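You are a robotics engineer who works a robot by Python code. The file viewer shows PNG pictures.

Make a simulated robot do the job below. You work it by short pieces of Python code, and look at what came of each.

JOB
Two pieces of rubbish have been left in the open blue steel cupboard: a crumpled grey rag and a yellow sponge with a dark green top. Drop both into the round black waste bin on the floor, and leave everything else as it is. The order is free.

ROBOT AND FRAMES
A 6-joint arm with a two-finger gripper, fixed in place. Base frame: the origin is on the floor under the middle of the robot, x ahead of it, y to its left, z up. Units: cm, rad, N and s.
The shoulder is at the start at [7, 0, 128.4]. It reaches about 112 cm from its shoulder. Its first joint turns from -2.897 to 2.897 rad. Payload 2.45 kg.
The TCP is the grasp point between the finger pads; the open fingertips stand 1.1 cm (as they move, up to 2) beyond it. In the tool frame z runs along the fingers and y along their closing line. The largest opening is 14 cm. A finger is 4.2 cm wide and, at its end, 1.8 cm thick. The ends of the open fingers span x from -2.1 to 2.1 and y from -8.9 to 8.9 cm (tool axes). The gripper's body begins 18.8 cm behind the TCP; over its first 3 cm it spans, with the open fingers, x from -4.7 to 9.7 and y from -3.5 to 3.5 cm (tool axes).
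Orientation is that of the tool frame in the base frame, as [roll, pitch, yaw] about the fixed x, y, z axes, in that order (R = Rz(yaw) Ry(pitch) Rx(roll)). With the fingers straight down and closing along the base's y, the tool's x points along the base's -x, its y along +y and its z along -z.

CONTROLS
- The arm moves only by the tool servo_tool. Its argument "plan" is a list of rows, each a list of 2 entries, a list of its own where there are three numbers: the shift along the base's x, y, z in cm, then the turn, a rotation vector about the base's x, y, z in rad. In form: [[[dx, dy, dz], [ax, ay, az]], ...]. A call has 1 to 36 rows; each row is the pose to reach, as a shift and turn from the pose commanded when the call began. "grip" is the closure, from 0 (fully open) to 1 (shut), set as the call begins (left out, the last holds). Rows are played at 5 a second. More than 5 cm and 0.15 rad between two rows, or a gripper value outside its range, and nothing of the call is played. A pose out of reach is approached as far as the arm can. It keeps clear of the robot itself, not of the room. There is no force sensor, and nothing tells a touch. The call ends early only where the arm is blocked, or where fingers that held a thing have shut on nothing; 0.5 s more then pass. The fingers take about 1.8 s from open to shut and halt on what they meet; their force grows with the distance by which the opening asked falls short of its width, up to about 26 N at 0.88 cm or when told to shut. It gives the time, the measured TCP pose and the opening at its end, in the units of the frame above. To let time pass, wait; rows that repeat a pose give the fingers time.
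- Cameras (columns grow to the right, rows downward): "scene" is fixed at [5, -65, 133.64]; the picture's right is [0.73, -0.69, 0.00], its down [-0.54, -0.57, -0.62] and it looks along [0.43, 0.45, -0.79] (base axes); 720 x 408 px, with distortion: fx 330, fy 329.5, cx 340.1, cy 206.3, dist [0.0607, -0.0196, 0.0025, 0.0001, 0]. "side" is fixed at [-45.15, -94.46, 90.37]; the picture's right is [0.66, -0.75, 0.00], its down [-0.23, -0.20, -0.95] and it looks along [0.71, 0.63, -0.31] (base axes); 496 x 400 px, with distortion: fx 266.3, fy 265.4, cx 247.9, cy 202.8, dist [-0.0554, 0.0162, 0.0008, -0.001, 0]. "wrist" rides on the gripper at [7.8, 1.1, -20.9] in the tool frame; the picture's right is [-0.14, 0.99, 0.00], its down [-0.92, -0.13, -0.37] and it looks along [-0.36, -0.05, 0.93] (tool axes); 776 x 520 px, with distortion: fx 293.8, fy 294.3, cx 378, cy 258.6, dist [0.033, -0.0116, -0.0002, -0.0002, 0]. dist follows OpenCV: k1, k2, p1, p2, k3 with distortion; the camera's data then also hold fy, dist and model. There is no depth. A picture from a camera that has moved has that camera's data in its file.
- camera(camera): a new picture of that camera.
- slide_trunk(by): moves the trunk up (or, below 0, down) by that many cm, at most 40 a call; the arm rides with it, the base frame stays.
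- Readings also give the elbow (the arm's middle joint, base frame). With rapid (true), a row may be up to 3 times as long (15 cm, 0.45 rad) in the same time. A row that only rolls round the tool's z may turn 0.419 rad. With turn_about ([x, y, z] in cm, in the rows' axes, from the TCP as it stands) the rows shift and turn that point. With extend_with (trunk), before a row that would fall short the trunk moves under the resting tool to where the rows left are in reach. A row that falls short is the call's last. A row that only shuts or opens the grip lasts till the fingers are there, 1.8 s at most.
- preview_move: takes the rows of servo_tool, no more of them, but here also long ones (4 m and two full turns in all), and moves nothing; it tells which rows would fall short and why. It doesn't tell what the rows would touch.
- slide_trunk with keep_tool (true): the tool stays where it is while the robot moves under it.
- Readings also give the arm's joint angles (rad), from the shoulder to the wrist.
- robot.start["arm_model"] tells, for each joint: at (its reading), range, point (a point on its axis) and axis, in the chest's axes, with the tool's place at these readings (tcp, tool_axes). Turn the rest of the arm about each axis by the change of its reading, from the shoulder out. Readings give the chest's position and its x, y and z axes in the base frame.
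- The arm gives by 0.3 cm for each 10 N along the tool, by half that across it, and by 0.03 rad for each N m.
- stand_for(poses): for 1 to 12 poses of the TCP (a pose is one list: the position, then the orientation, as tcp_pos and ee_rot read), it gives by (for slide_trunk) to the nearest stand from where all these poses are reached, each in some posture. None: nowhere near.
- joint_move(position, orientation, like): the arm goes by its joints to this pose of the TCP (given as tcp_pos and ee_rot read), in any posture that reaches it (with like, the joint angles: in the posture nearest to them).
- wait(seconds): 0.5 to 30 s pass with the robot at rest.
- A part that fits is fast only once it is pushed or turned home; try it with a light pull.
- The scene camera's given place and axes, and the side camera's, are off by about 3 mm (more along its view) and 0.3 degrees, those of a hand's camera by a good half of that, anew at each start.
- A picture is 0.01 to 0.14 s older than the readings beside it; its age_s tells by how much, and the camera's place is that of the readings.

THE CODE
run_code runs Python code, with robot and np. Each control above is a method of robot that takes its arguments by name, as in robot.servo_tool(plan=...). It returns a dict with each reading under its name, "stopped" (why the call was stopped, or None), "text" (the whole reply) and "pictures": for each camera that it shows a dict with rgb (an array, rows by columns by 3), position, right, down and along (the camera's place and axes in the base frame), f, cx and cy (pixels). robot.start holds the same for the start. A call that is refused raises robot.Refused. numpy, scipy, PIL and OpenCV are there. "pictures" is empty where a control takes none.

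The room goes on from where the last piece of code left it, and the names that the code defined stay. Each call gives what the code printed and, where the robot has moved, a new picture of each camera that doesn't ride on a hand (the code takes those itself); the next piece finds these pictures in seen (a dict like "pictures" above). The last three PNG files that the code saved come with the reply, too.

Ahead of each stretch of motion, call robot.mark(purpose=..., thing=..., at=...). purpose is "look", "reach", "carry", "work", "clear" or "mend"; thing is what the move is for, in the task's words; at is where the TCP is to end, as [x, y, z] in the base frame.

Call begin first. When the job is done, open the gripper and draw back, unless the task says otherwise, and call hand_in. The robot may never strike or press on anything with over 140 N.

Request:
begin()

```text
The code runs in /workdir/runs/start0.
time_s: 0.0
tcp_pos: [17.96, -47.49, 106.98]
ee_rot: [3.14, 0.0, 3.141]
finger_gap: 14.01
joint angles: [1.344, 0.407, 0.0, 2.009, 0.0, 0.726, -1.344]
elbow: [11.29, -19.62, 165.09]
trunk travel left (down, up): [-9.4, 13.6]
chest position: [3.94, -0.05, 128.37]
chest axes: [[1.0, 0.0, 0.0], [0.0, 1.0, 0.0], [0.0, 0.0, 1.0]]
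at 0 s; pictures: scene, side
```

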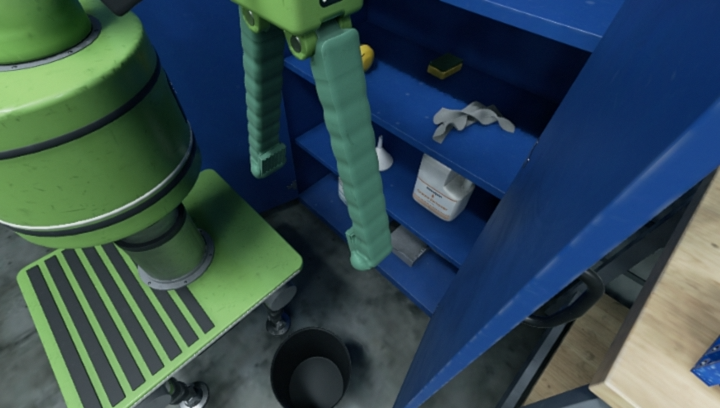

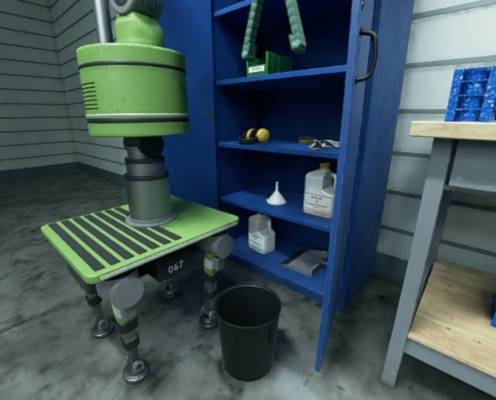

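```python
import cv2, json
from PIL import Image
S=robot.start
print({k:v for k,v in S.items() if k not in('pictures',)})
for n,p in S['pictures'].items():
    print(n,{k:v for k,v in p.items() if k!='rgb'})
w=robot.camera(camera='wrist')
print(w['text'])
W0=w['pictures']['wrist']
print({k:v for k,v in W0.items() if k!='rgb'})
def save(p,name,box=None,s=2):
    im=Image.fromarray(np.asarray(p['rgb']).astype(np.uint8))
    if box: im=im.crop(box)
    im=im.resize((int(im.width*s),int(im.height*s)),Image.LANCZOS); im.save(name)
save(S['pictures']['scene'],'a.png',None,2.2)
save(S['pictures']['side'],'b.png',None,3)
save(W0,'c.png',None,2)
```

```text
{'stopped': None, 'text': 'time_s: 0.0\ntcp_pos: [17.96, -47.49, 106.98]\nee_rot: [3.14, 0.0, 3.141]\nfinger_gap: 14.01\njoint angles: [1.344, 0.407, 0.0, 2.009, 0.0, 0.726, -1.344]\nelbow: [11.29, -19.62, 165.09]\ntrunk travel left (down, up): [-9.4, 13.6]\nchest position: [3.94, -0.05, 128.37]\nchest axes: [[1.0, 0.0, 0.0], [0.0, 1.0, 0.0], [0.0, 0.0, 1.0]]', 'time_s': 0.0, 'tcp_pos': [17.96, -47.49, 106.98], 'ee_rot': [3.14, 0.0, 3.141], 'finger_gap': 14.01, 'joint angles': [1.344, 0.407, 0.0, 2.009, 0.0, 0.726, -1.344], 'elbow': [11.29, -19.62, 165.09], 'trunk travel left (down, up)': [-9.4, 13.6], 'chest position': [3.94, -0.05, 128.37], 'chest axes': [[1.0, 0.0, 0.0], [0.0, 1.0, 0.0], [0.0, 0.0, 1.0]], 'arm_model': {'at': [1.34443, 0.40649, 0.0, 2.0087, -0.00017, 0.72658, -1.34443], 'range': [[-2.86234, 2.86234], [-1.46608, 2.05949], [0.0, 0.0], [0.03491, 2.56563], [-2.86234, 2.86234], [-2.00713, 2.00713], [-3.00197, 3.00197]], 'point': [[3.0, 0.0, -17.5], [3.0, 0.0, 0.0], [4.11, -4.81, 11.46], [7.52, -19.61, 36.63], [10.02, -30.48, 30.1], [13.91, -47.39, 10.59], [13.91, -47.39, 3.59]], 'axis': [[0.0, 0.0, -1.0], [0.9745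, 0.2244, 0.0], [0.0, 0.0, 0.0], [0.9745, 0.2244, 0.0], [0.149, -0.6473, -0.7475], [0.9745, 0.2245, -0.0001], [-0.0001, 0.0, -1.0]], 'slides': [False, False, False, False, False, False, False], 'tcp': [13.91, -47.39, -21.41], 'tool_axes': [[-1.0, 0.0, 0.0001], [0.0, 1.0, 0.0], [-0.0001, 0.0, -1.0]]}}
scene {'position': array([  5.  , -65.  , 133.64]), 'right': array([ 0.7253, -0.6884,  0.    ]), 'down': array([-0.541 , -0.57  , -0.6184]), 'along': array([ 0.4257,  0.4485, -0.7859]), 'f': 330.0, 'cx': 340.1, 'cy': 206.3, 'fy': 329.5, 'dist': array([ 0.0607, -0.0196,  0.0025,  0.0001,  0.    ]), 'model': 'radial', 'age_s': 0.096}
wrist {'position': array([ 10.09, -46.36, 127.88]), 'right': array([ 0.1369,  0.9906, -0.0012]), 'down': array([ 0.9208, -0.1268,  0.3689]), 'along': array([ 0.3653, -0.0517, -0.9294]), 'f': 293.8, 'cx': 378.0, 'cy': 258.6, 'fy': 294.3, 'dist': array([ 0.033 , -0.0116, -0.0002, -0.0002,  0.    ]), 'model': 'radial', 'age_s': 0.112}
side {'position': array([-45.15, -94.46,  90.37]), 'right': array([ 0.6607, -0.7506,  0.    ]), 'down': array([-0.2311, -0.2034, -0.9514]), 'along': array([ 0.7142,  0.6286, -0.3079]), 'f': 266.3, 'cx': 247.9, 'cy': 202.8, 'fy': 265.4, 'dist': array([-0.0554,  0.0162,  0.0008, -0.001 ,  0.    ]), 'model': 'radial', 'age_s': 0.099}
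taken
{'position': array([ 10.09, -46.36, 127.88]), 'right': array([ 0.1369,  0.9906, -0.0012]), 'down': array([ 0.9208, -0.1268,  0.3689]), 'along': array([ 0.3653, -0.0517, -0.9294]), 'f': 293.8, 'cx': 378.0, 'cy': 258.6, 'fy': 294.3, 'dist': array([ 0.033 , -0.0116, -0.0002, -0.0002,  0.    ]), 'model': 'radial', 'age_s': 0.112}
at 0 s; pictures: a.png, b.png, c.png
```

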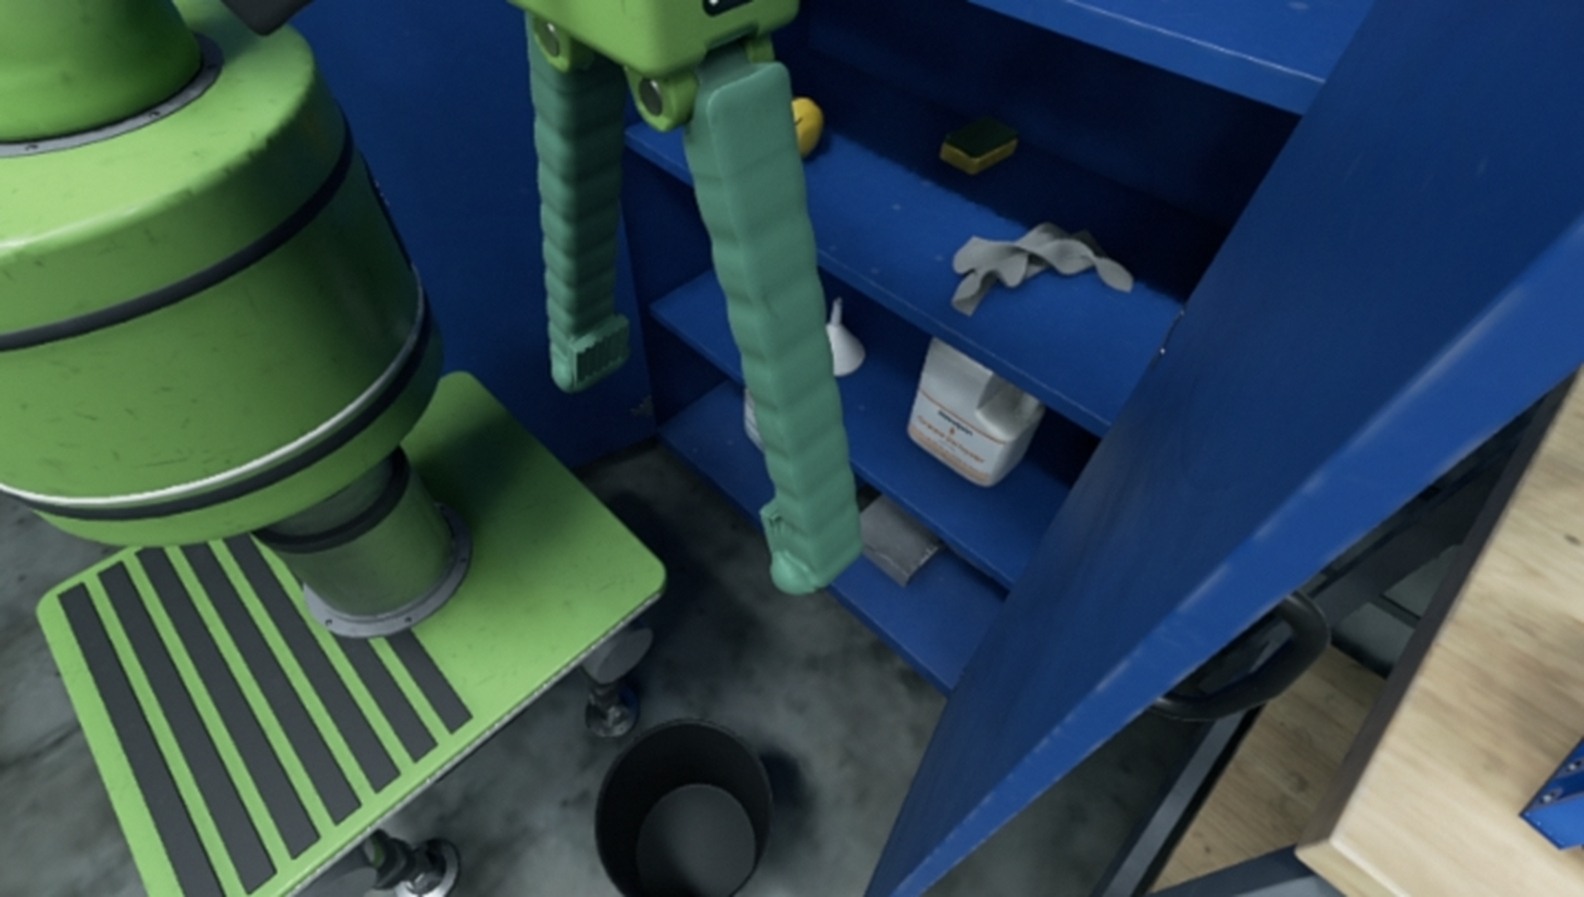

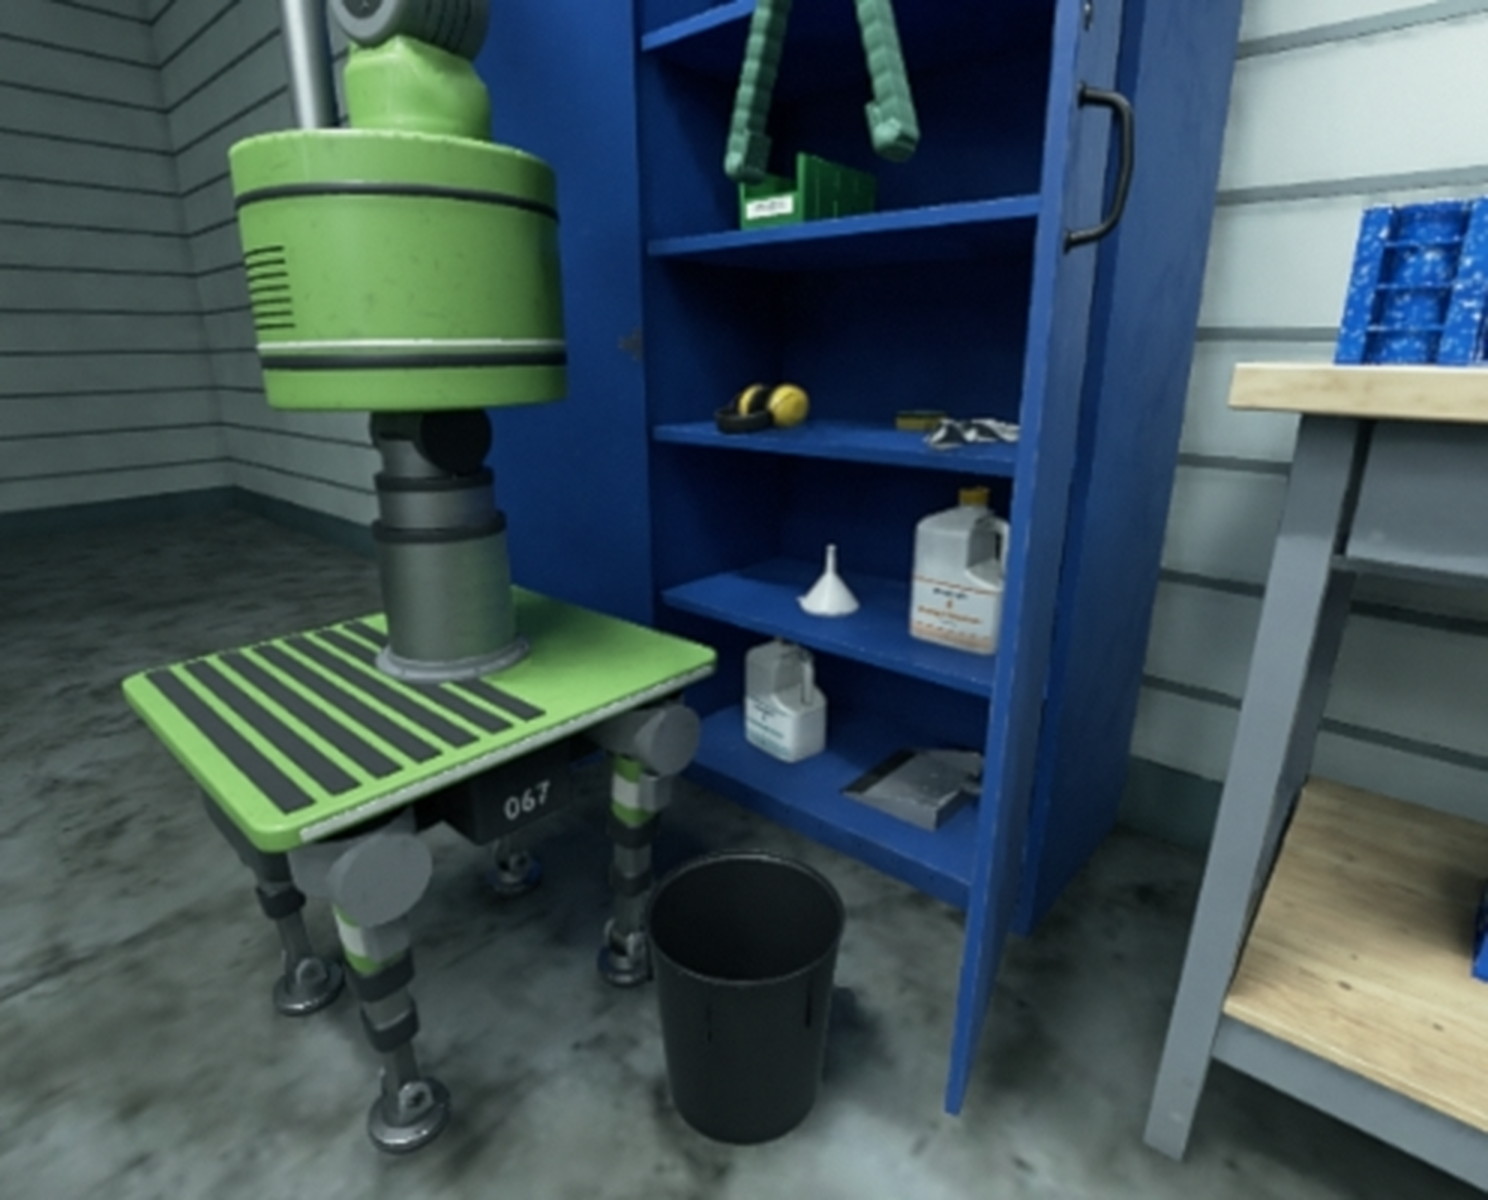

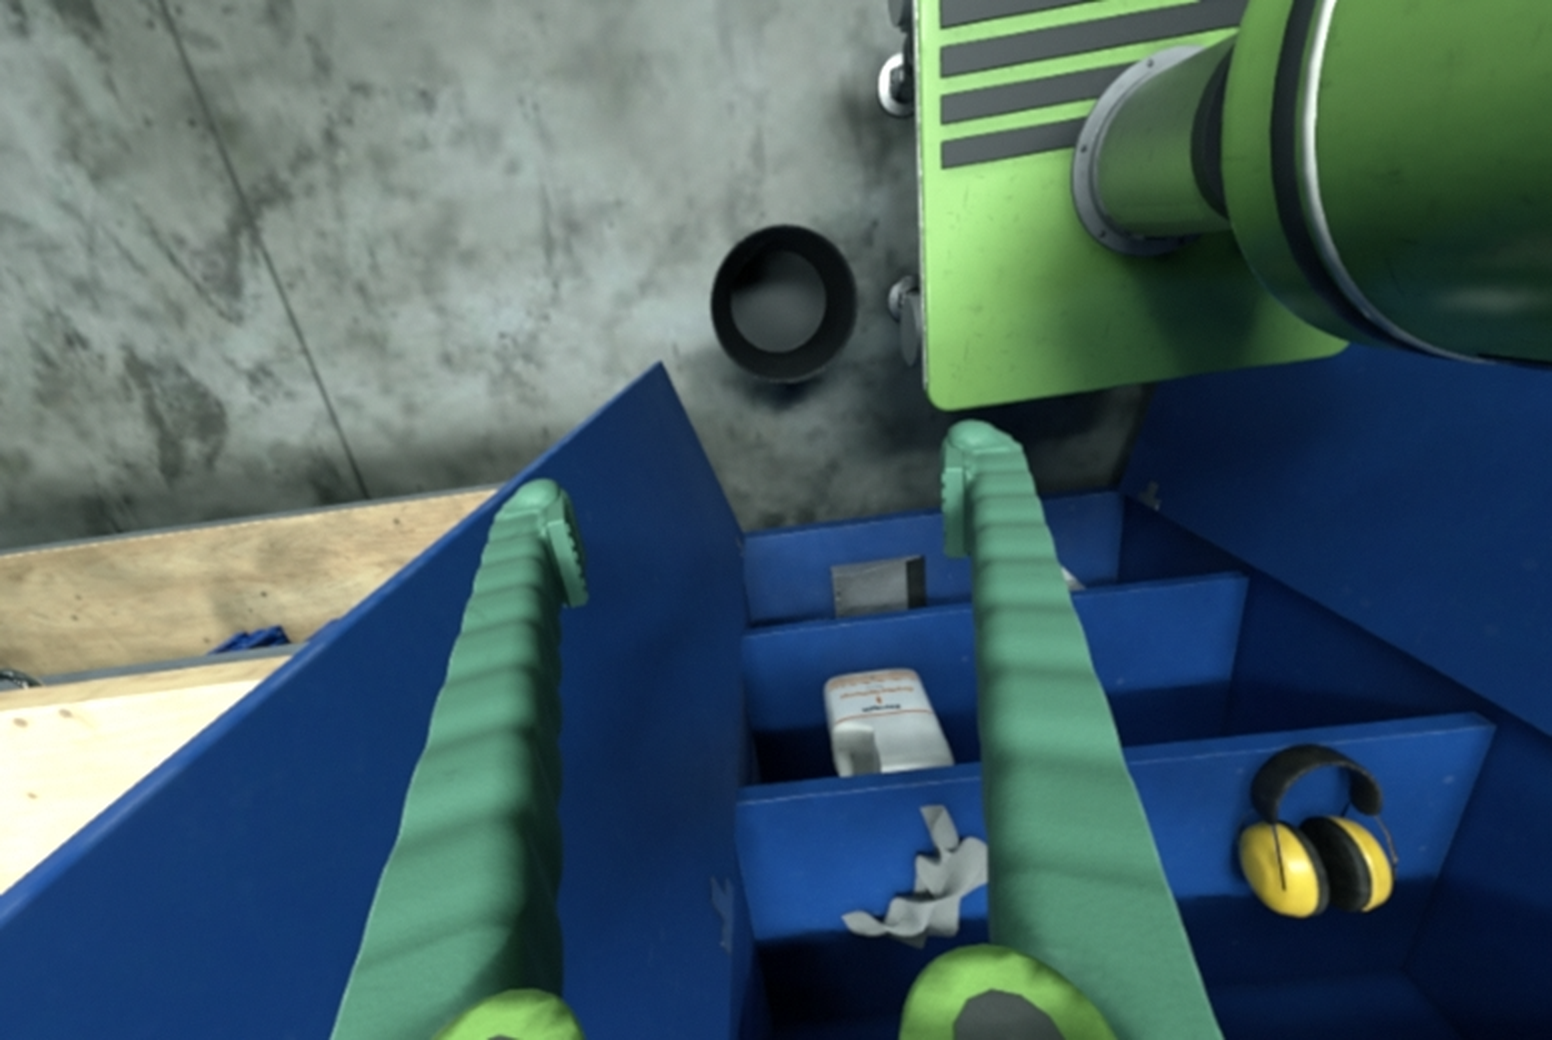

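```python
from PIL import ImageDraw
SC=S['pictures']['scene']; SD=S['pictures']['side']
def K(p): return np.array([[p['f'],0,p['cx']],[0,p.get('fy',p['f']),p['cy']],[0,0,1.]])
def ray(p,uv):
    n=cv2.undistortPoints(np.array([[uv]],float),K(p),np.array(p['dist'],float))[0,0]
    d=np.array(p['right'])*n[0]+np.array(p['down'])*n[1]+np.array(p['along'])
    return np.array(p['position'],float),d/np.linalg.norm(d)
def proj(p,P):
    P=np.atleast_2d(np.array(P,float))-np.array(p['position'])
    Q=P@np.array([p['right'],p['down'],p['along']]).T
    uv,_=cv2.projectPoints(Q,np.zeros(3),np.zeros(3),K(p),np.array(p['dist'],float))
    return uv[:,0]
def tri(*obs):
    A=np.zeros((3,3));b=np.zeros(3);R=[ray(p,uv) for p,uv in obs]
    for o,d in R:
        M=np.eye(3)-np.outer(d,d);A+=M;b+=M@o
    X=np.linalg.solve(A,b)
    return X.round(2),[round(float(np.linalg.norm(np.cross(X-o,d))),2) for o,d in R]
def onp(p,uv,ax,val):
    o,d=ray(p,uv); return (o+d*(val-o[ax])/d[ax]).round(2)
def zoom(p,name,box,s,g=0.65,step=10,pts=None):
    a=np.asarray(p['rgb']).astype(float)/255
    im=Image.fromarray((a**g*255).astype(np.uint8)).crop(box)
    im=im.resize((int(im.width*s),int(im.height*s)),Image.BICUBIC)
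    d=ImageDraw.Draw(im)
    for u in range((box[0]//step+1)*step,box[2],step):
        x=(u-box[0]+.5)*s; d.line([x,0,x,8],fill='white'); d.text((x+2,8),str(u),fill='white')
        for v in range((box[1]//step+1)*step,box[3],step):
            y=(v-box[1]+.5)*s; d.ellipse([x-1,y-1,x+1,y+1],fill='white')
    for v in range((box[1]//step+1)*step,box[3],step):
        y=(v-box[1]+.5)*s; d.line([0,y,8,y],fill='white'); d.text((10,y-5),str(v),fill='white')
    if pts is not None:
        for u,v in proj(p,pts):
            x=(u-box[0]+.5)*s;y=(v-box[1]+.5)*s; d.ellipse([x-3,y-3,x+3,y+3],outline='red')
    im.save(name)
zoom(SC,'a.png',(410,40,550,160),9)
zoom(SD,'b.png',(280,120,360,170),14)
zoom(W0,'c.png',(400,380,520,490),9)
```

```text
at 0 s; pictures: a.png, b.png, c.png
```

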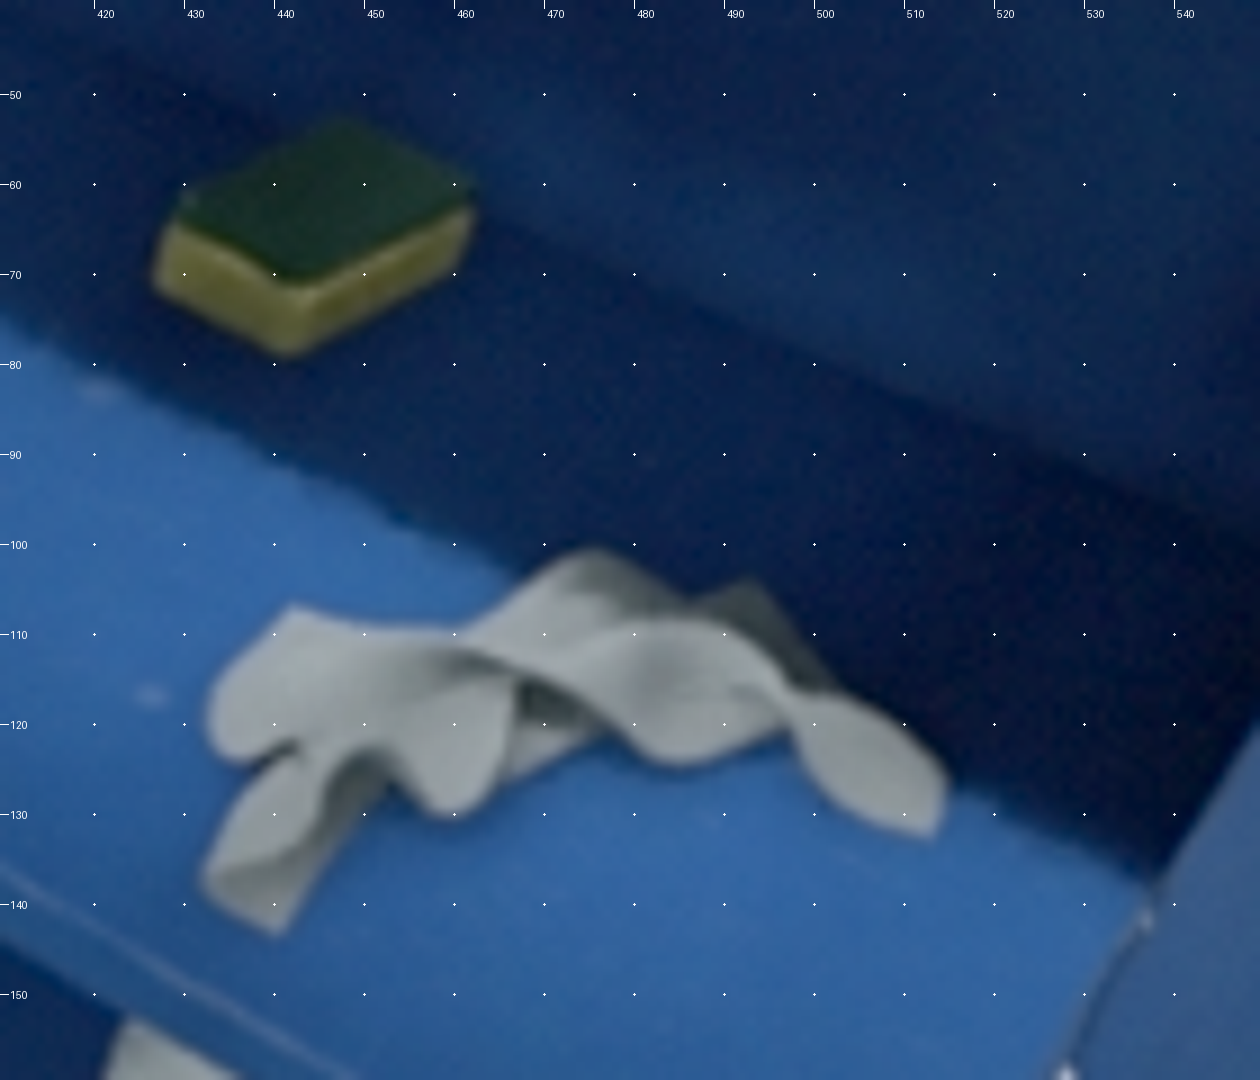

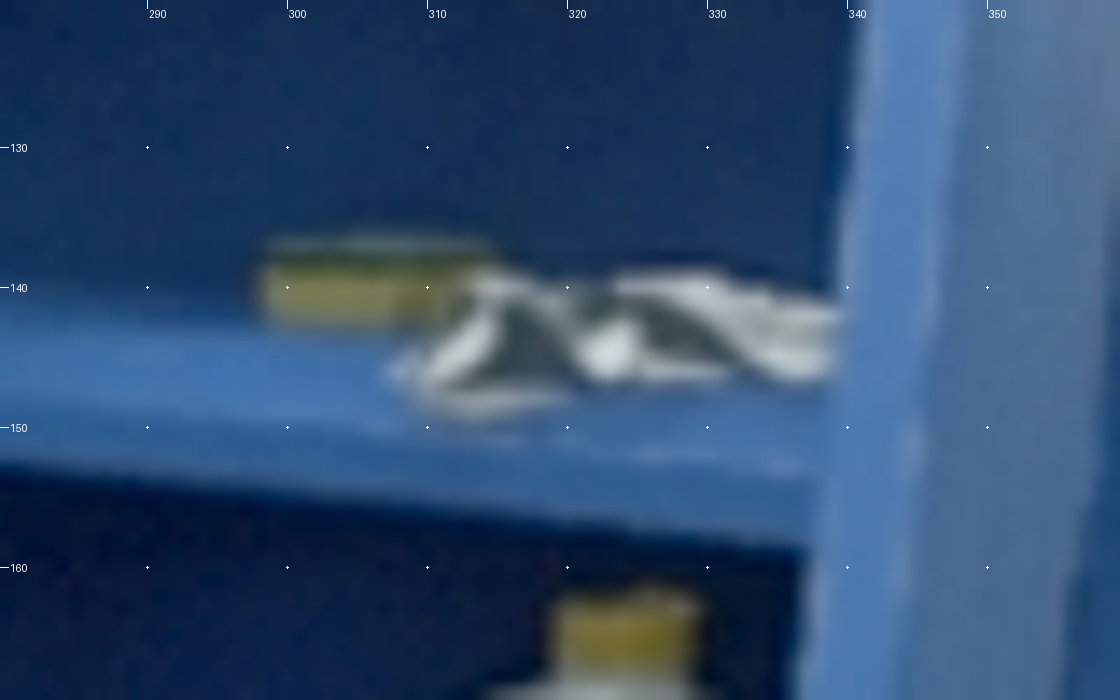

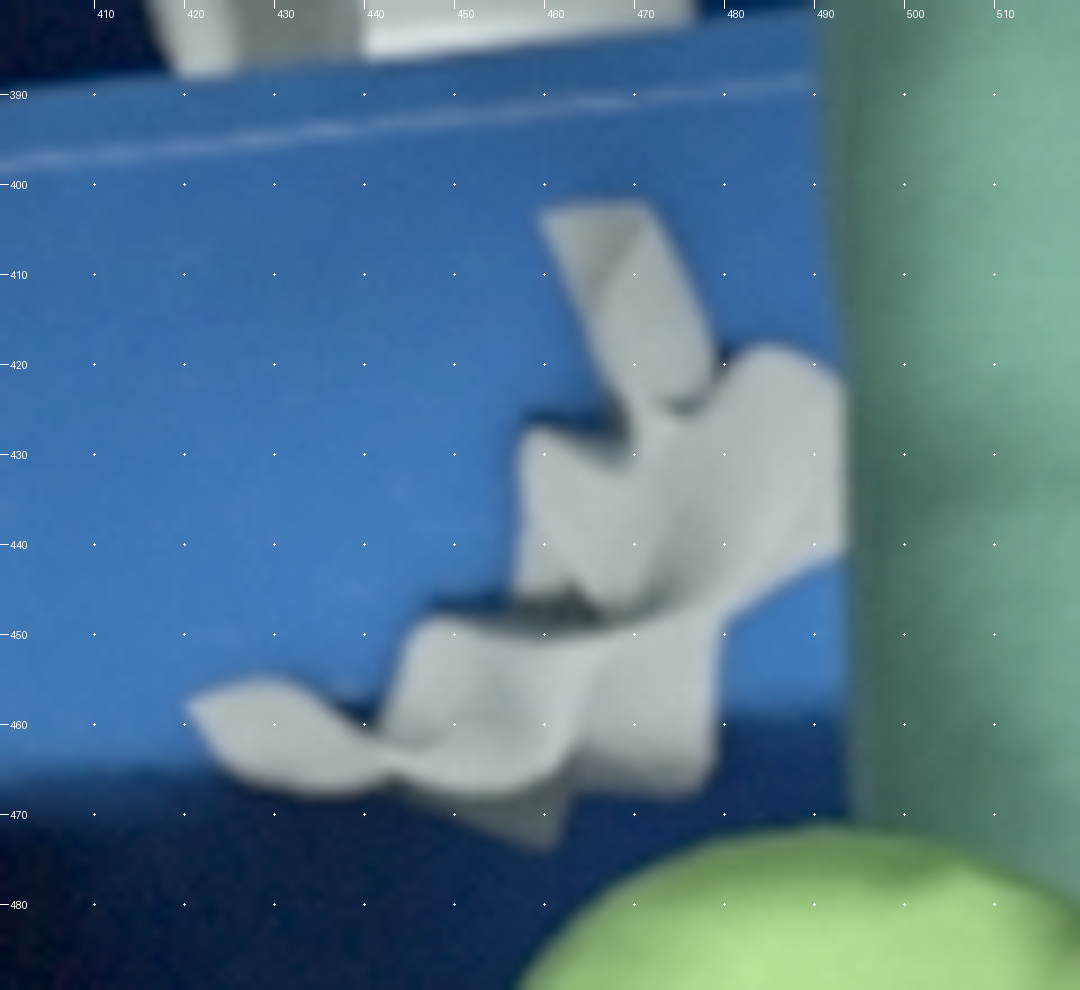

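```python
print('rag front corner',tri((SC,(440.3,143.5)),(W0,(459.3,402.7))))
print('rag front corner2',tri((SC,(432,138)),(W0,(471.5,402.3))))
print('rag right tip',tri((SC,(513,132.5)),(W0,(420,458))))
print('rag back corner',tri((SC,(493,103.7)),(W0,(460.5,474))))
print('rag mid lobe',tri((SC,(459,130.5)),(W0,(458.5,427))))
print('rag lobe2',tri((SC,(484,124.5)),(W0,(446.5,448.5))))
print('rag ridge',tri((SC,(467,114)),(W0,(466,449.5))))
print('rag neck',tri((SC,(497,117)),(W0,(442,463))))
print('sponge left bottom corner',tri((SC,(426.7,71.5)),(SD,(298,142.6))))
print('sponge near bottom corner',tri((SC,(441.5,79.3)),(SD,(307.5,143))))
print('sponge far right top',tri((SC,(462.5,59.5)),(SD,(315,136.8))))
# shelf left front corners
print('shelf3 LF top',tri((SC,(626/2.2,131/2.2)),(SD,(655/3,428/3)),(W0,(1493/2,726/2))))
print('shelf2 LF top',tri((SC,(651/2.2,305/2.2)),(SD,(663/3,592/3)),(W0,(1248/2,576/2))))
print('shelf1 LF top',tri((SC,(661/2.2,430/2.2)),(W0,(1122/2,494/2))))
print('door bottom tip',tri((SD,(953/3,1113/3)),(W0,(661/2,362/2))))
print('bin rim centre',tri((SC,(684/2.2,818/2.2)),(SD,(747/3,915/3)),(W0,(784/2,303/2))))
print('bin bottom centre',tri((SC,(696/2.2,845/2.2)),(W0,(779/2,302/2))))
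zoom(SD,'a.png',(200,0,400,160),7,step=20)
zoom(SC,'b.png',(400,0,720,260),4.5,step=20)
zoom(W0,'c.png',(300,90,500,330),5,step=20)
```

```text
rag front corner (array([ 67.8 , -35.61,  77.17]), [0.2, 0.2])
rag front corner2 (array([ 68.08, -32.85,  77.12]), [0.19, 0.19])
rag right tip (array([ 84.08, -46.1 ,  77.6 ]), [0.16, 0.16])
rag back corner (array([ 89.66, -36.58,  78.69]), [0.26, 0.26])
rag mid lobe (array([ 74.79, -36.21,  77.68]), [0.23, 0.23])
rag lobe2 (array([ 81.1 , -39.45,  78.  ]), [0.2, 0.2])
rag ridge (array([ 77.87, -35.46,  80.87]), [0.18, 0.18])
rag neck (array([ 83.17, -41.05,  80.01]), [0.3, 0.3])
sponge left bottom corner (array([ 94.42, -11.16,  76.16]), [0.08, 0.08])
sponge near bottom corner (array([ 93.85, -17.54,  76.38]), [0.14, 0.14])
sponge far right top (array([102.72, -17.72,  79.47]), [0.15, 0.15])
shelf3 LF top (array([65.97, 26.86, 75.67]), [0.34, 0.18, 0.28])
shelf2 LF top (array([65.95, 26.63, 41.27]), [0.57, 0.27, 0.66])
shelf1 LF top (array([62.8 , 24.84,  8.58]), [0.41, 0.41])
door bottom tip (array([ 22.15, -67.55,   6.37]), [0.13, 0.13])
bin rim centre (array([ 14.12, -42.61,  26.32]), [0.28, 0.17, 0.43])
bin bottom centre (array([ 14.53, -42.76,   7.82]), [0.46, 0.46])
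at 0 s; pictures: a.png, b.png, c.png
```

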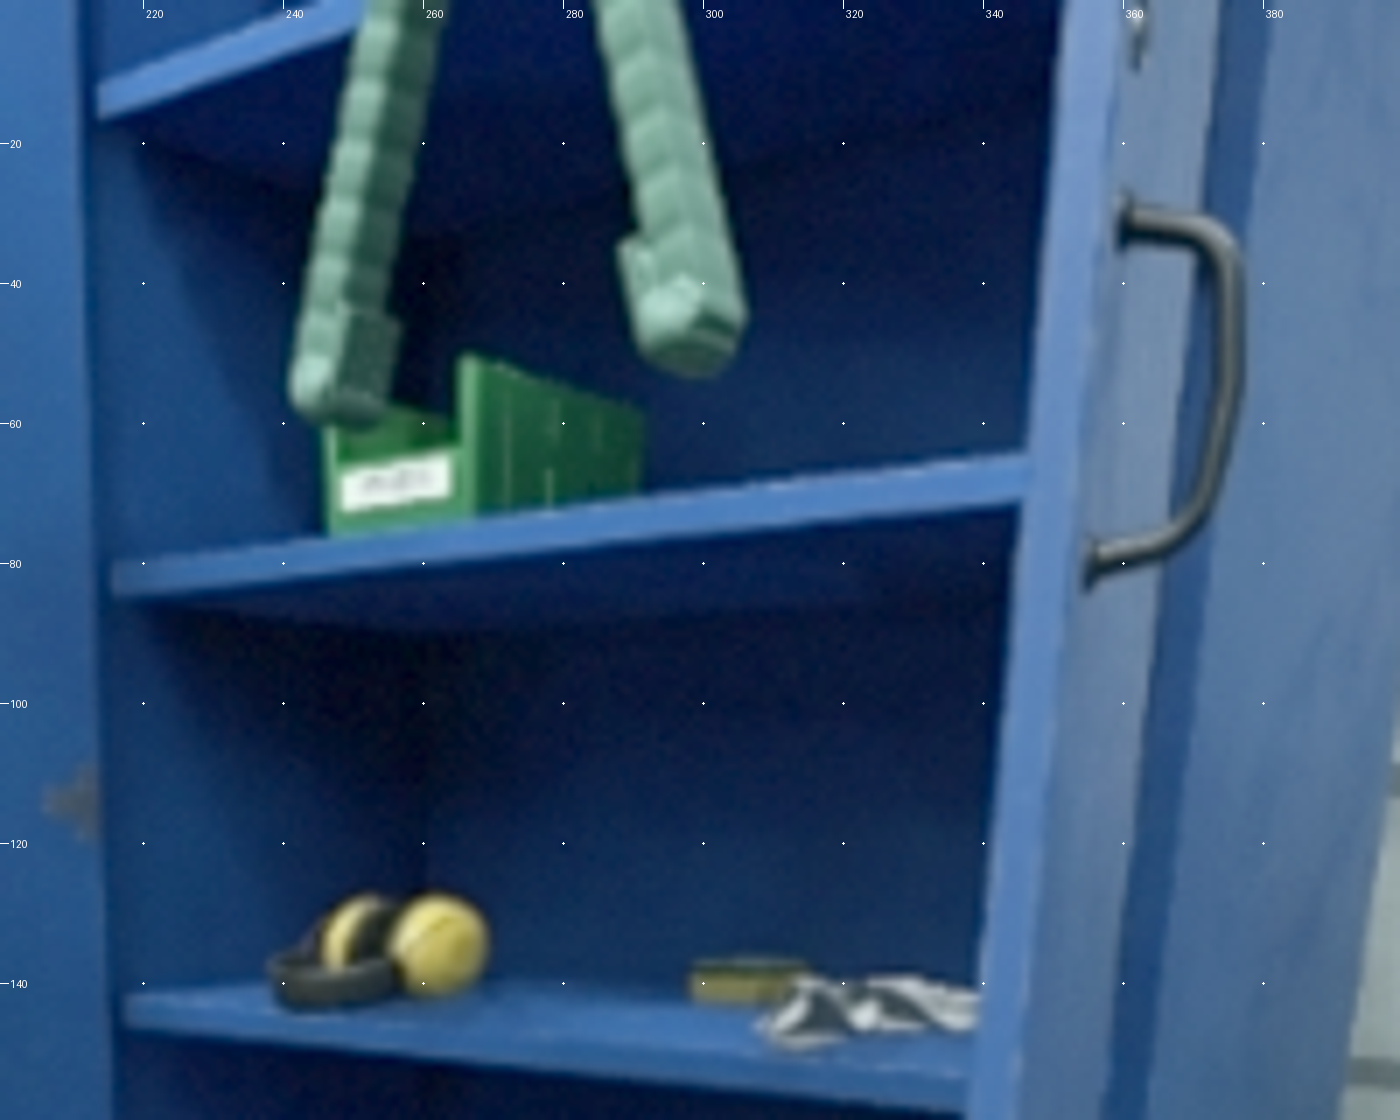

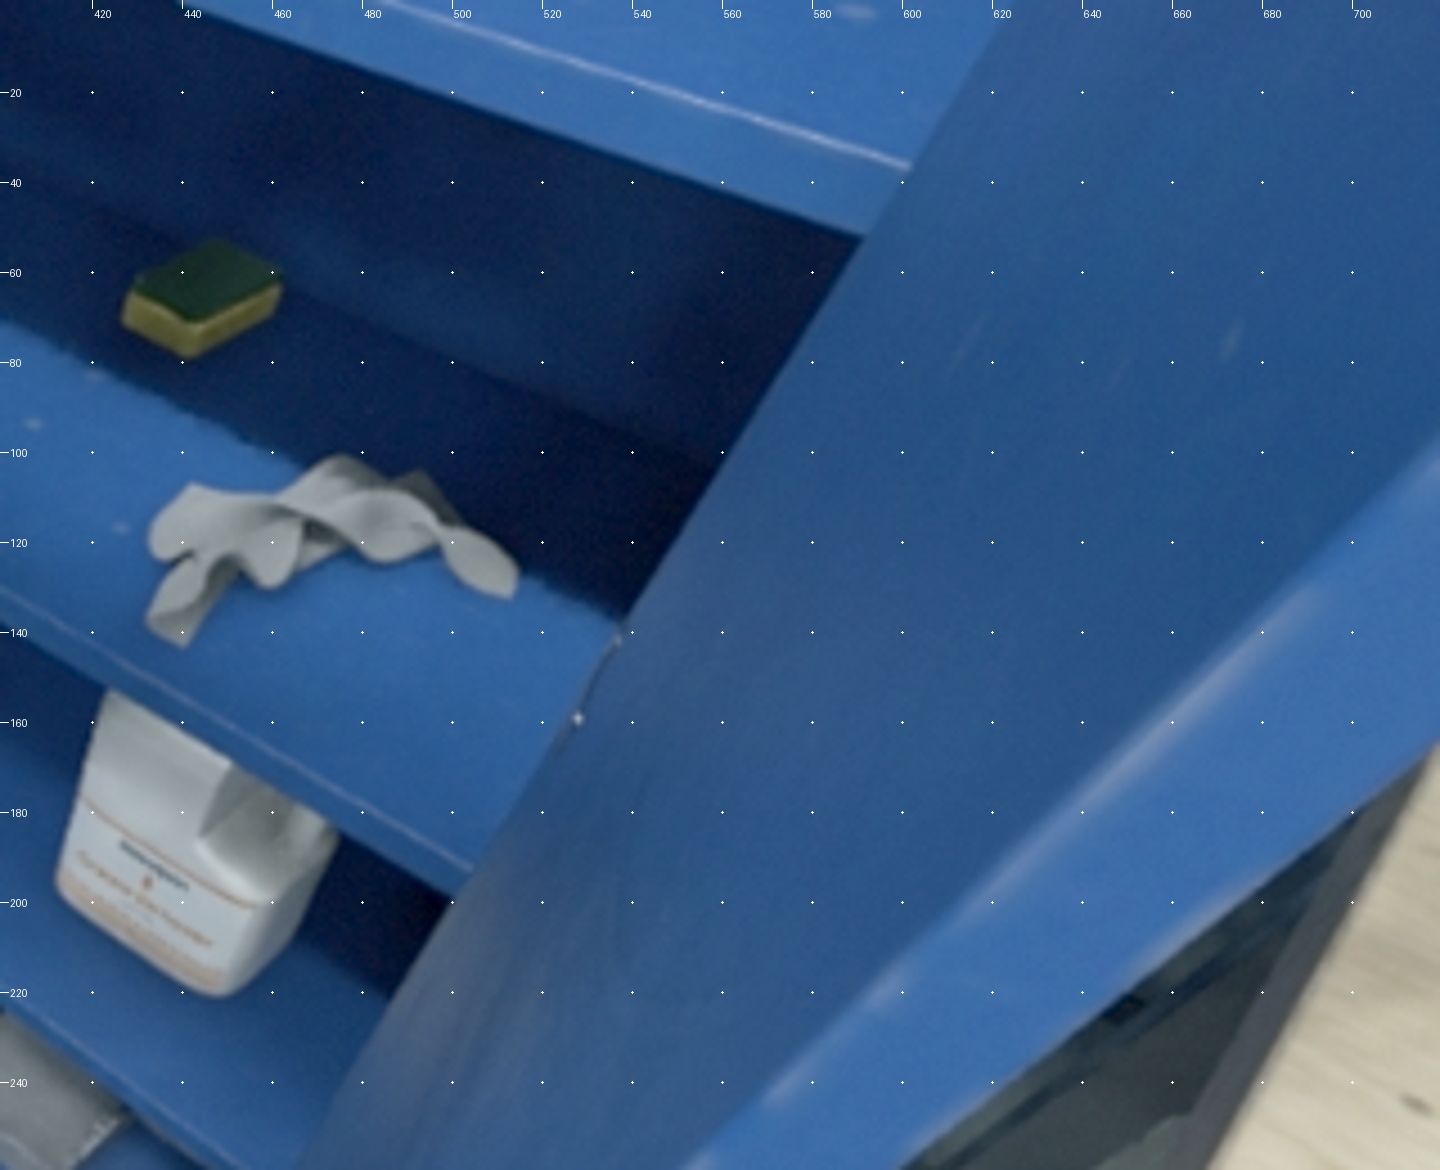

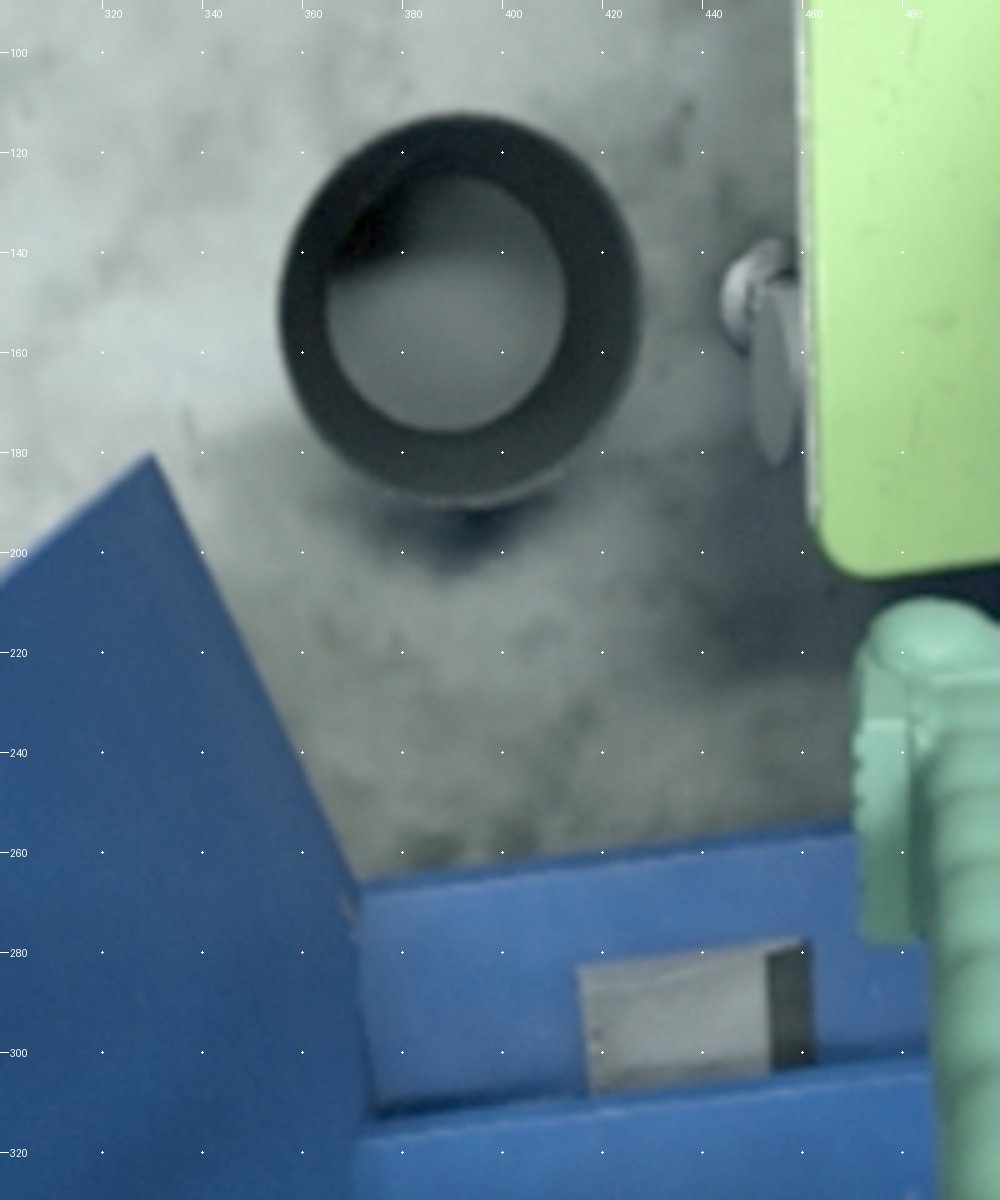

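```python
from scipy.optimize import least_squares
def fitline(obs,x0=(65,76,0)):
    # line: x = a + c*(y+20), z=b
    def res(q):
        r=[]
        P=np.array([q[0],-20,q[1]]);u=np.array([q[2],1,0])
        for p,uv in obs:
            o,d=ray(p,uv);n=np.cross(u,d);n/=np.linalg.norm(n);r.append((P-o)@n)
        return r
    s=least_squares(res,x0);return s.x.round(3),np.round(s.fun,2)
print('shelf3 top edge',fitline([(SC,(410,136)),(SC,(449,159.5)),(SC,(503.5,192.5)),(W0,(400,397.7)),(W0,(489,388.7)),(W0,(740,363.5)),(SD,(335,152.8)),(SD,(218,142.5))]))
print('shelf3 bottom edge',fitline([(SC,(410,144.5)),(SC,(497,199)),(W0,(400,390)),(W0,(489,380.7)),(SD,(337,158.7)),(SD,(280,152.7)),(SD,(218,146.3))]))
print('shelf4 top edge',fitline([(SC,(490,1.5)),(SC,(601,36.5)),(SD,(216,80)),(SD,(346,64.7))]))
print('shelf4 bot edge',fitline([(SC,(442,1)),(SC,(591,52)),(SD,(216,85)),(SD,(346,70.7))]))
for uv in [(369,401),(368,394)]: print('right end shelf3',onp(W0,uv,2,76.5))
print('hinge bottom',onp(W0,(371,266),2,7))
print('door edge scene',onp(SC,(504,193),0,63),onp(SC,(602,36),0,63))
print('back edge',onp(SC,(555,103),2,76.5),onp(SC,(470,66),2,76.5),onp(SC,(420,46),2,76.5))
for uv in [(426.5,71.5),(441.5,79.5),(460.5,69)]: print('sp bottom',onp(SC,uv,2,76.5))
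for uv in [(429,61.5),(443,69.5),(463,59.5),(448,52)]: print('sp top',onp(SC,uv,2,79.7))
# bin rim
obs=[(W0,uv) for uv in [(392,112),(355.3,152),(391,191),(428,151)]]+[(SD,uv) for uv in [(649/3,915/3),(846/3,912/3),(750/3,850/3),(745/3,985/3)]]+[(SC,uv) for uv in [(690/2.2,718/2.2),(595/2.2,820/2.2),(774/2.2,812/2.2)]]
def res(q): return [np.linalg.norm((lambda o,d:(o+d*(q[2]-o[2])/d[2]))(*ray(p,uv))[:2]-q[:2])-q[3] for p,uv in obs]
s=least_squares(res,[14,-42,27,12]);print('bin',s.x.round(2),np.round(s.fun,2))
print('platform corner',tri((SC,(665/2.2,578/2.2)),(SD,(716/3,655/3)),(W0,(465,203))))
print('earmuff',tri((SD,(262,134.5)),(W0,(640,435))))
```

```text
shelf3 top edge (array([ 6.5738e+01,  7.5891e+01, -8.0000e-03]), array([ 0.29,  0.19, -0.02, -0.24, -0.16, -0.06,  0.03, -0.02]))
shelf3 bottom edge (array([6.5904e+01, 7.3476e+01, 5.0000e-03]), array([ 0.12, -0.04,  0.04, -0.12,  0.04, -0.03, -0.01]))
shelf4 top edge (array([ 6.48380e+01,  1.10626e+02, -2.00000e-02]), array([ 0.06, -0.06,  0.03, -0.03]))
shelf4 bot edge (array([6.55750e+01, 1.08373e+02, 6.00000e-03]), array([-0.03,  0.03, -0.02,  0.02]))
right end shelf3 [ 65.   -56.11  76.5 ]
right end shelf3 [ 62.89 -56.03  76.5 ]
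hinge bottom [ 60.7  -56.67   7.  ]
door edge scene [ 63.   -55.31  78.68] [ 63.   -55.45 111.62]
back edge [106.01 -47.17  76.5 ] [106.43 -19.26  76.5 ] [105.45   0.26  76.5 ]
sp bottom [ 93.89 -11.5   76.5 ]
sp bottom [ 93.49 -17.59  76.5 ]
sp bottom [102.76 -18.18  76.5 ]
sp top [ 94.08 -11.47  79.7 ]
sp top [ 93.34 -17.28  79.7 ]
sp top [102.5  -18.15  79.7 ]
sp top [103.07 -12.13  79.7 ]
bin [ 14.59 -42.51  26.79  11.93] [ 0.24 -0.02 -0.32 -0.35 -0.21 -0.18  0.11  0.21  0.64 -0.17  0.05]
platform corner (array([ 27.88, -25.64,  51.38]), [0.35, 0.32, 0.46])
earmuff (array([77.21,  2.25, 81.03]), [0.2, 0.2])
at 0 s; pictures: none, as the robot has not moved
```

```python
from scipy.spatial.transform import Rotation as Ro, Slerp
AM=S['arm_model'];q0=np.array(AM['at']);PT=np.array(AM['point']);AX=np.array(AM['axis']);RG=np.array(AM['range'])
def fk(q,chest):
    R=np.eye(3);t=np.zeros(3);pts=[];axs=[]
    for i in range(7):
        pts.append(R@PT[i]+t+chest);axs.append(R@AX[i])
        if i==2: continue
        Ri=Ro.from_rotvec(AX[i]/np.linalg.norm(AX[i])*(q[i]-q0[i])).as_matrix()
        t=t+R@(PT[i]-Ri@PT[i]);R=R@Ri
    return R@np.array(AM['tcp'])+t+chest,R@np.array(AM['tool_axes']).T,np.array(pts),np.array(axs)
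def ik(P,Rm,chest,qi):
    idx=[0,1,3,4,5,6]
    def full(x):
        q=np.zeros(7);q[idx]=x;return q
    def r(x):
        p,R,_,_=fk(full(x),chest);return np.r_[p-P,30*Ro.from_matrix(R@Rm.T).as_rotvec()]
    s=least_squares(r,np.array(qi)[idx]);return full(s.x),np.linalg.norm(s.fun)
def ori(yaw,pitch,roll=0):
    # fingers point along yaw, pitch below horizontal; camera (tool x) on top
    y,p=np.radians([yaw,pitch])
    z=np.array([np.cos(y)*np.cos(p),np.sin(y)*np.cos(p),-np.sin(p)])
    x=np.array([np.cos(y)*np.sin(p),np.sin(y)*np.sin(p),np.cos(p)])
    return np.array([x,np.cross(z,x),z]).T@Ro.from_euler('z',roll,degrees=True).as_matrix()
def edge_clear(pts,tcp):
    out=[]
    for a,b in [(pts[4],pts[5]),(pts[5],tcp)]:
        s=a+(b-a)*np.linspace(0,1,50)[:,None]
        dx=np.maximum(65.5-s[:,0],0);dz=np.maximum(np.maximum(108.3-s[:,2],s[:,2]-110.7),0)
        out.append(round(float(np.hypot(dx,dz).min()),1))
    return out
CH=np.array([3.94,-0.05,119.0])
for name,P,opts in [('rag',[78.5,-35,79.2],[(-35,40),(-25,40),(-20,40),(-15,40),(-10,40),(-15,45),(-15,35)]),('sponge',[97,-14.7,79],[(-4.5,20),(-2,20),(0,20),(-2,15),(-2,10),(-15,15)])]:
    for o in opts:
        q,e=ik(np.array(P),ori(*o),CH,[0.3,1.2,0,1.4,0,-0.6,-3])
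        p,R,pts,_=fk(q,CH)
        print(name,o,q.round(2),round(e,2),'wrist',pts[5].round(1),'elbow',pts[3].round(1),edge_clear(pts,p))
# plan view of the shelf
def planview(p,z,xr,yr,s=25,g=0.7):
    xs=np.arange(xr[1],xr[0],-1/s);ys=np.arange(yr[1],yr[0],-1/s)
    Y,X=np.meshgrid(ys,xs);uv=proj(p,np.c_[X.ravel(),Y.ravel(),np.full(X.size,z)]).astype(np.float32).reshape(*X.shape,2)
    a=cv2.remap(np.asarray(p['rgb']).astype(np.uint8),uv[...,0],uv[...,1],cv2.INTER_CUBIC)
    im=Image.fromarray(((a/255.)**g*255).astype(np.uint8));d=ImageDraw.Draw(im)
    for x in range(int(np.ceil(xr[0]/5))*5,int(xr[1]),5):
        for y in range(int(np.ceil(yr[0]/5))*5,int(yr[1]),5):
            u=(yr[1]-y)*s;v=(xr[1]-x)*s;d.ellipse([u-2,v-2,u+2,v+2],fill='red');d.text((u+3,v),f'{x},{y}',fill='yellow')
    return im
a=planview(SC,78.3,(63,95),(-52,-20));b=planview(W0,78.3,(63,95),(-52,-20))
im=Image.new('RGB',(1600,800));im.paste(a,(0,0));im.paste(b,(800,0));im.save('a.png')
```

```text
rag (-35, 40) [ 0.39  1.09  0.    1.7   0.34 -0.54 -3.29] 0.0 wrist [ 58.4 -20.9  99.8] elbow [ 42.9 -14.6 134.5] [9.4, 11.1]
rag (-25, 40) [ 0.46  1.09  0.    1.72 -0.04 -0.54 -3.12] 0.0 wrist [ 56.3 -24.6  99.8] elbow [ 41.6 -17.3 134.7] [11.3, 12.5]
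rag (-20, 40) [ 0.5   1.09  0.    1.71 -0.23 -0.54 -3.04] 0.0 wrist [ 55.5 -26.6  99.8] elbow [ 40.9 -18.7 134.6] [12.1, 13.0]
rag (-15, 40) [ 0.54  1.1   0.    1.7  -0.42 -0.54 -2.96] 0.0 wrist [ 54.8 -28.7  99.8] elbow [ 40.3 -20.  134.5] [12.7, 13.4]
rag (-10, 40) [ 0.57  1.1   0.    1.67 -0.61 -0.55 -2.87] 0.0 wrist [ 54.4 -30.7  99.8] elbow [ 39.6 -21.2 134.2] [13.2, 13.7]
rag (-15, 45) [ 0.53  1.07  0.    1.65 -0.5  -0.4  -2.86] 0.0 wrist [ 56.6 -29.1 101.8] elbow [ 40.1 -19.5 135.4] [10.6, 10.9]
rag (-15, 35) [ 0.55  1.13  0.    1.72 -0.37 -0.68 -3.01] 0.0 wrist [ 53.2 -28.2  97.6] elbow [ 40.5 -20.5 133.2] [14.6, 15.9]
sponge (-4.5, 20) [ 0.2   1.38  0.    1.33 -0.16 -0.79 -3.07] 0.0 wrist [ 67.  -12.3  89.9] elbow [ 47.7  -8.4 123.1] [6.2, 18.4]
sponge (-2, 20) [ 0.22  1.38  0.    1.32 -0.25 -0.79 -3.03] 0.0 wrist [ 66.9 -13.7  89.9] elbow [ 47.5  -9.2 123. ] [6.3, 18.4]
sponge (0, 20) [ 0.24  1.38  0.    1.32 -0.32 -0.79 -3.  ] 0.0 wrist [ 66.9 -14.7  89.9] elbow [ 47.4  -9.9 122.9] [6.4, 18.4]
sponge (-2, 15) [ 0.23  1.43  0.    1.3  -0.23 -0.91 -3.05] 0.0 wrist [ 66.1 -13.6  87.3] elbow [ 47.6  -9.4 120.9] [7.6, 21.0]
sponge (-2, 10) [ 0.23  1.49  0.    1.27 -0.22 -1.01 -3.06] 0.0 wrist [ 65.5 -13.6  84.6] elbow [ 47.7  -9.5 118.5] [8.8, 23.7]
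sponge (-15, 15) [ 0.11  1.43  0.    1.31  0.19 -0.91 -3.22] 0.0 wrist [67.1 -6.7 87.3] elbow [ 48.4  -4.6 121. ] [6.7, 21.0]
at 0 s; pictures: a.png
```

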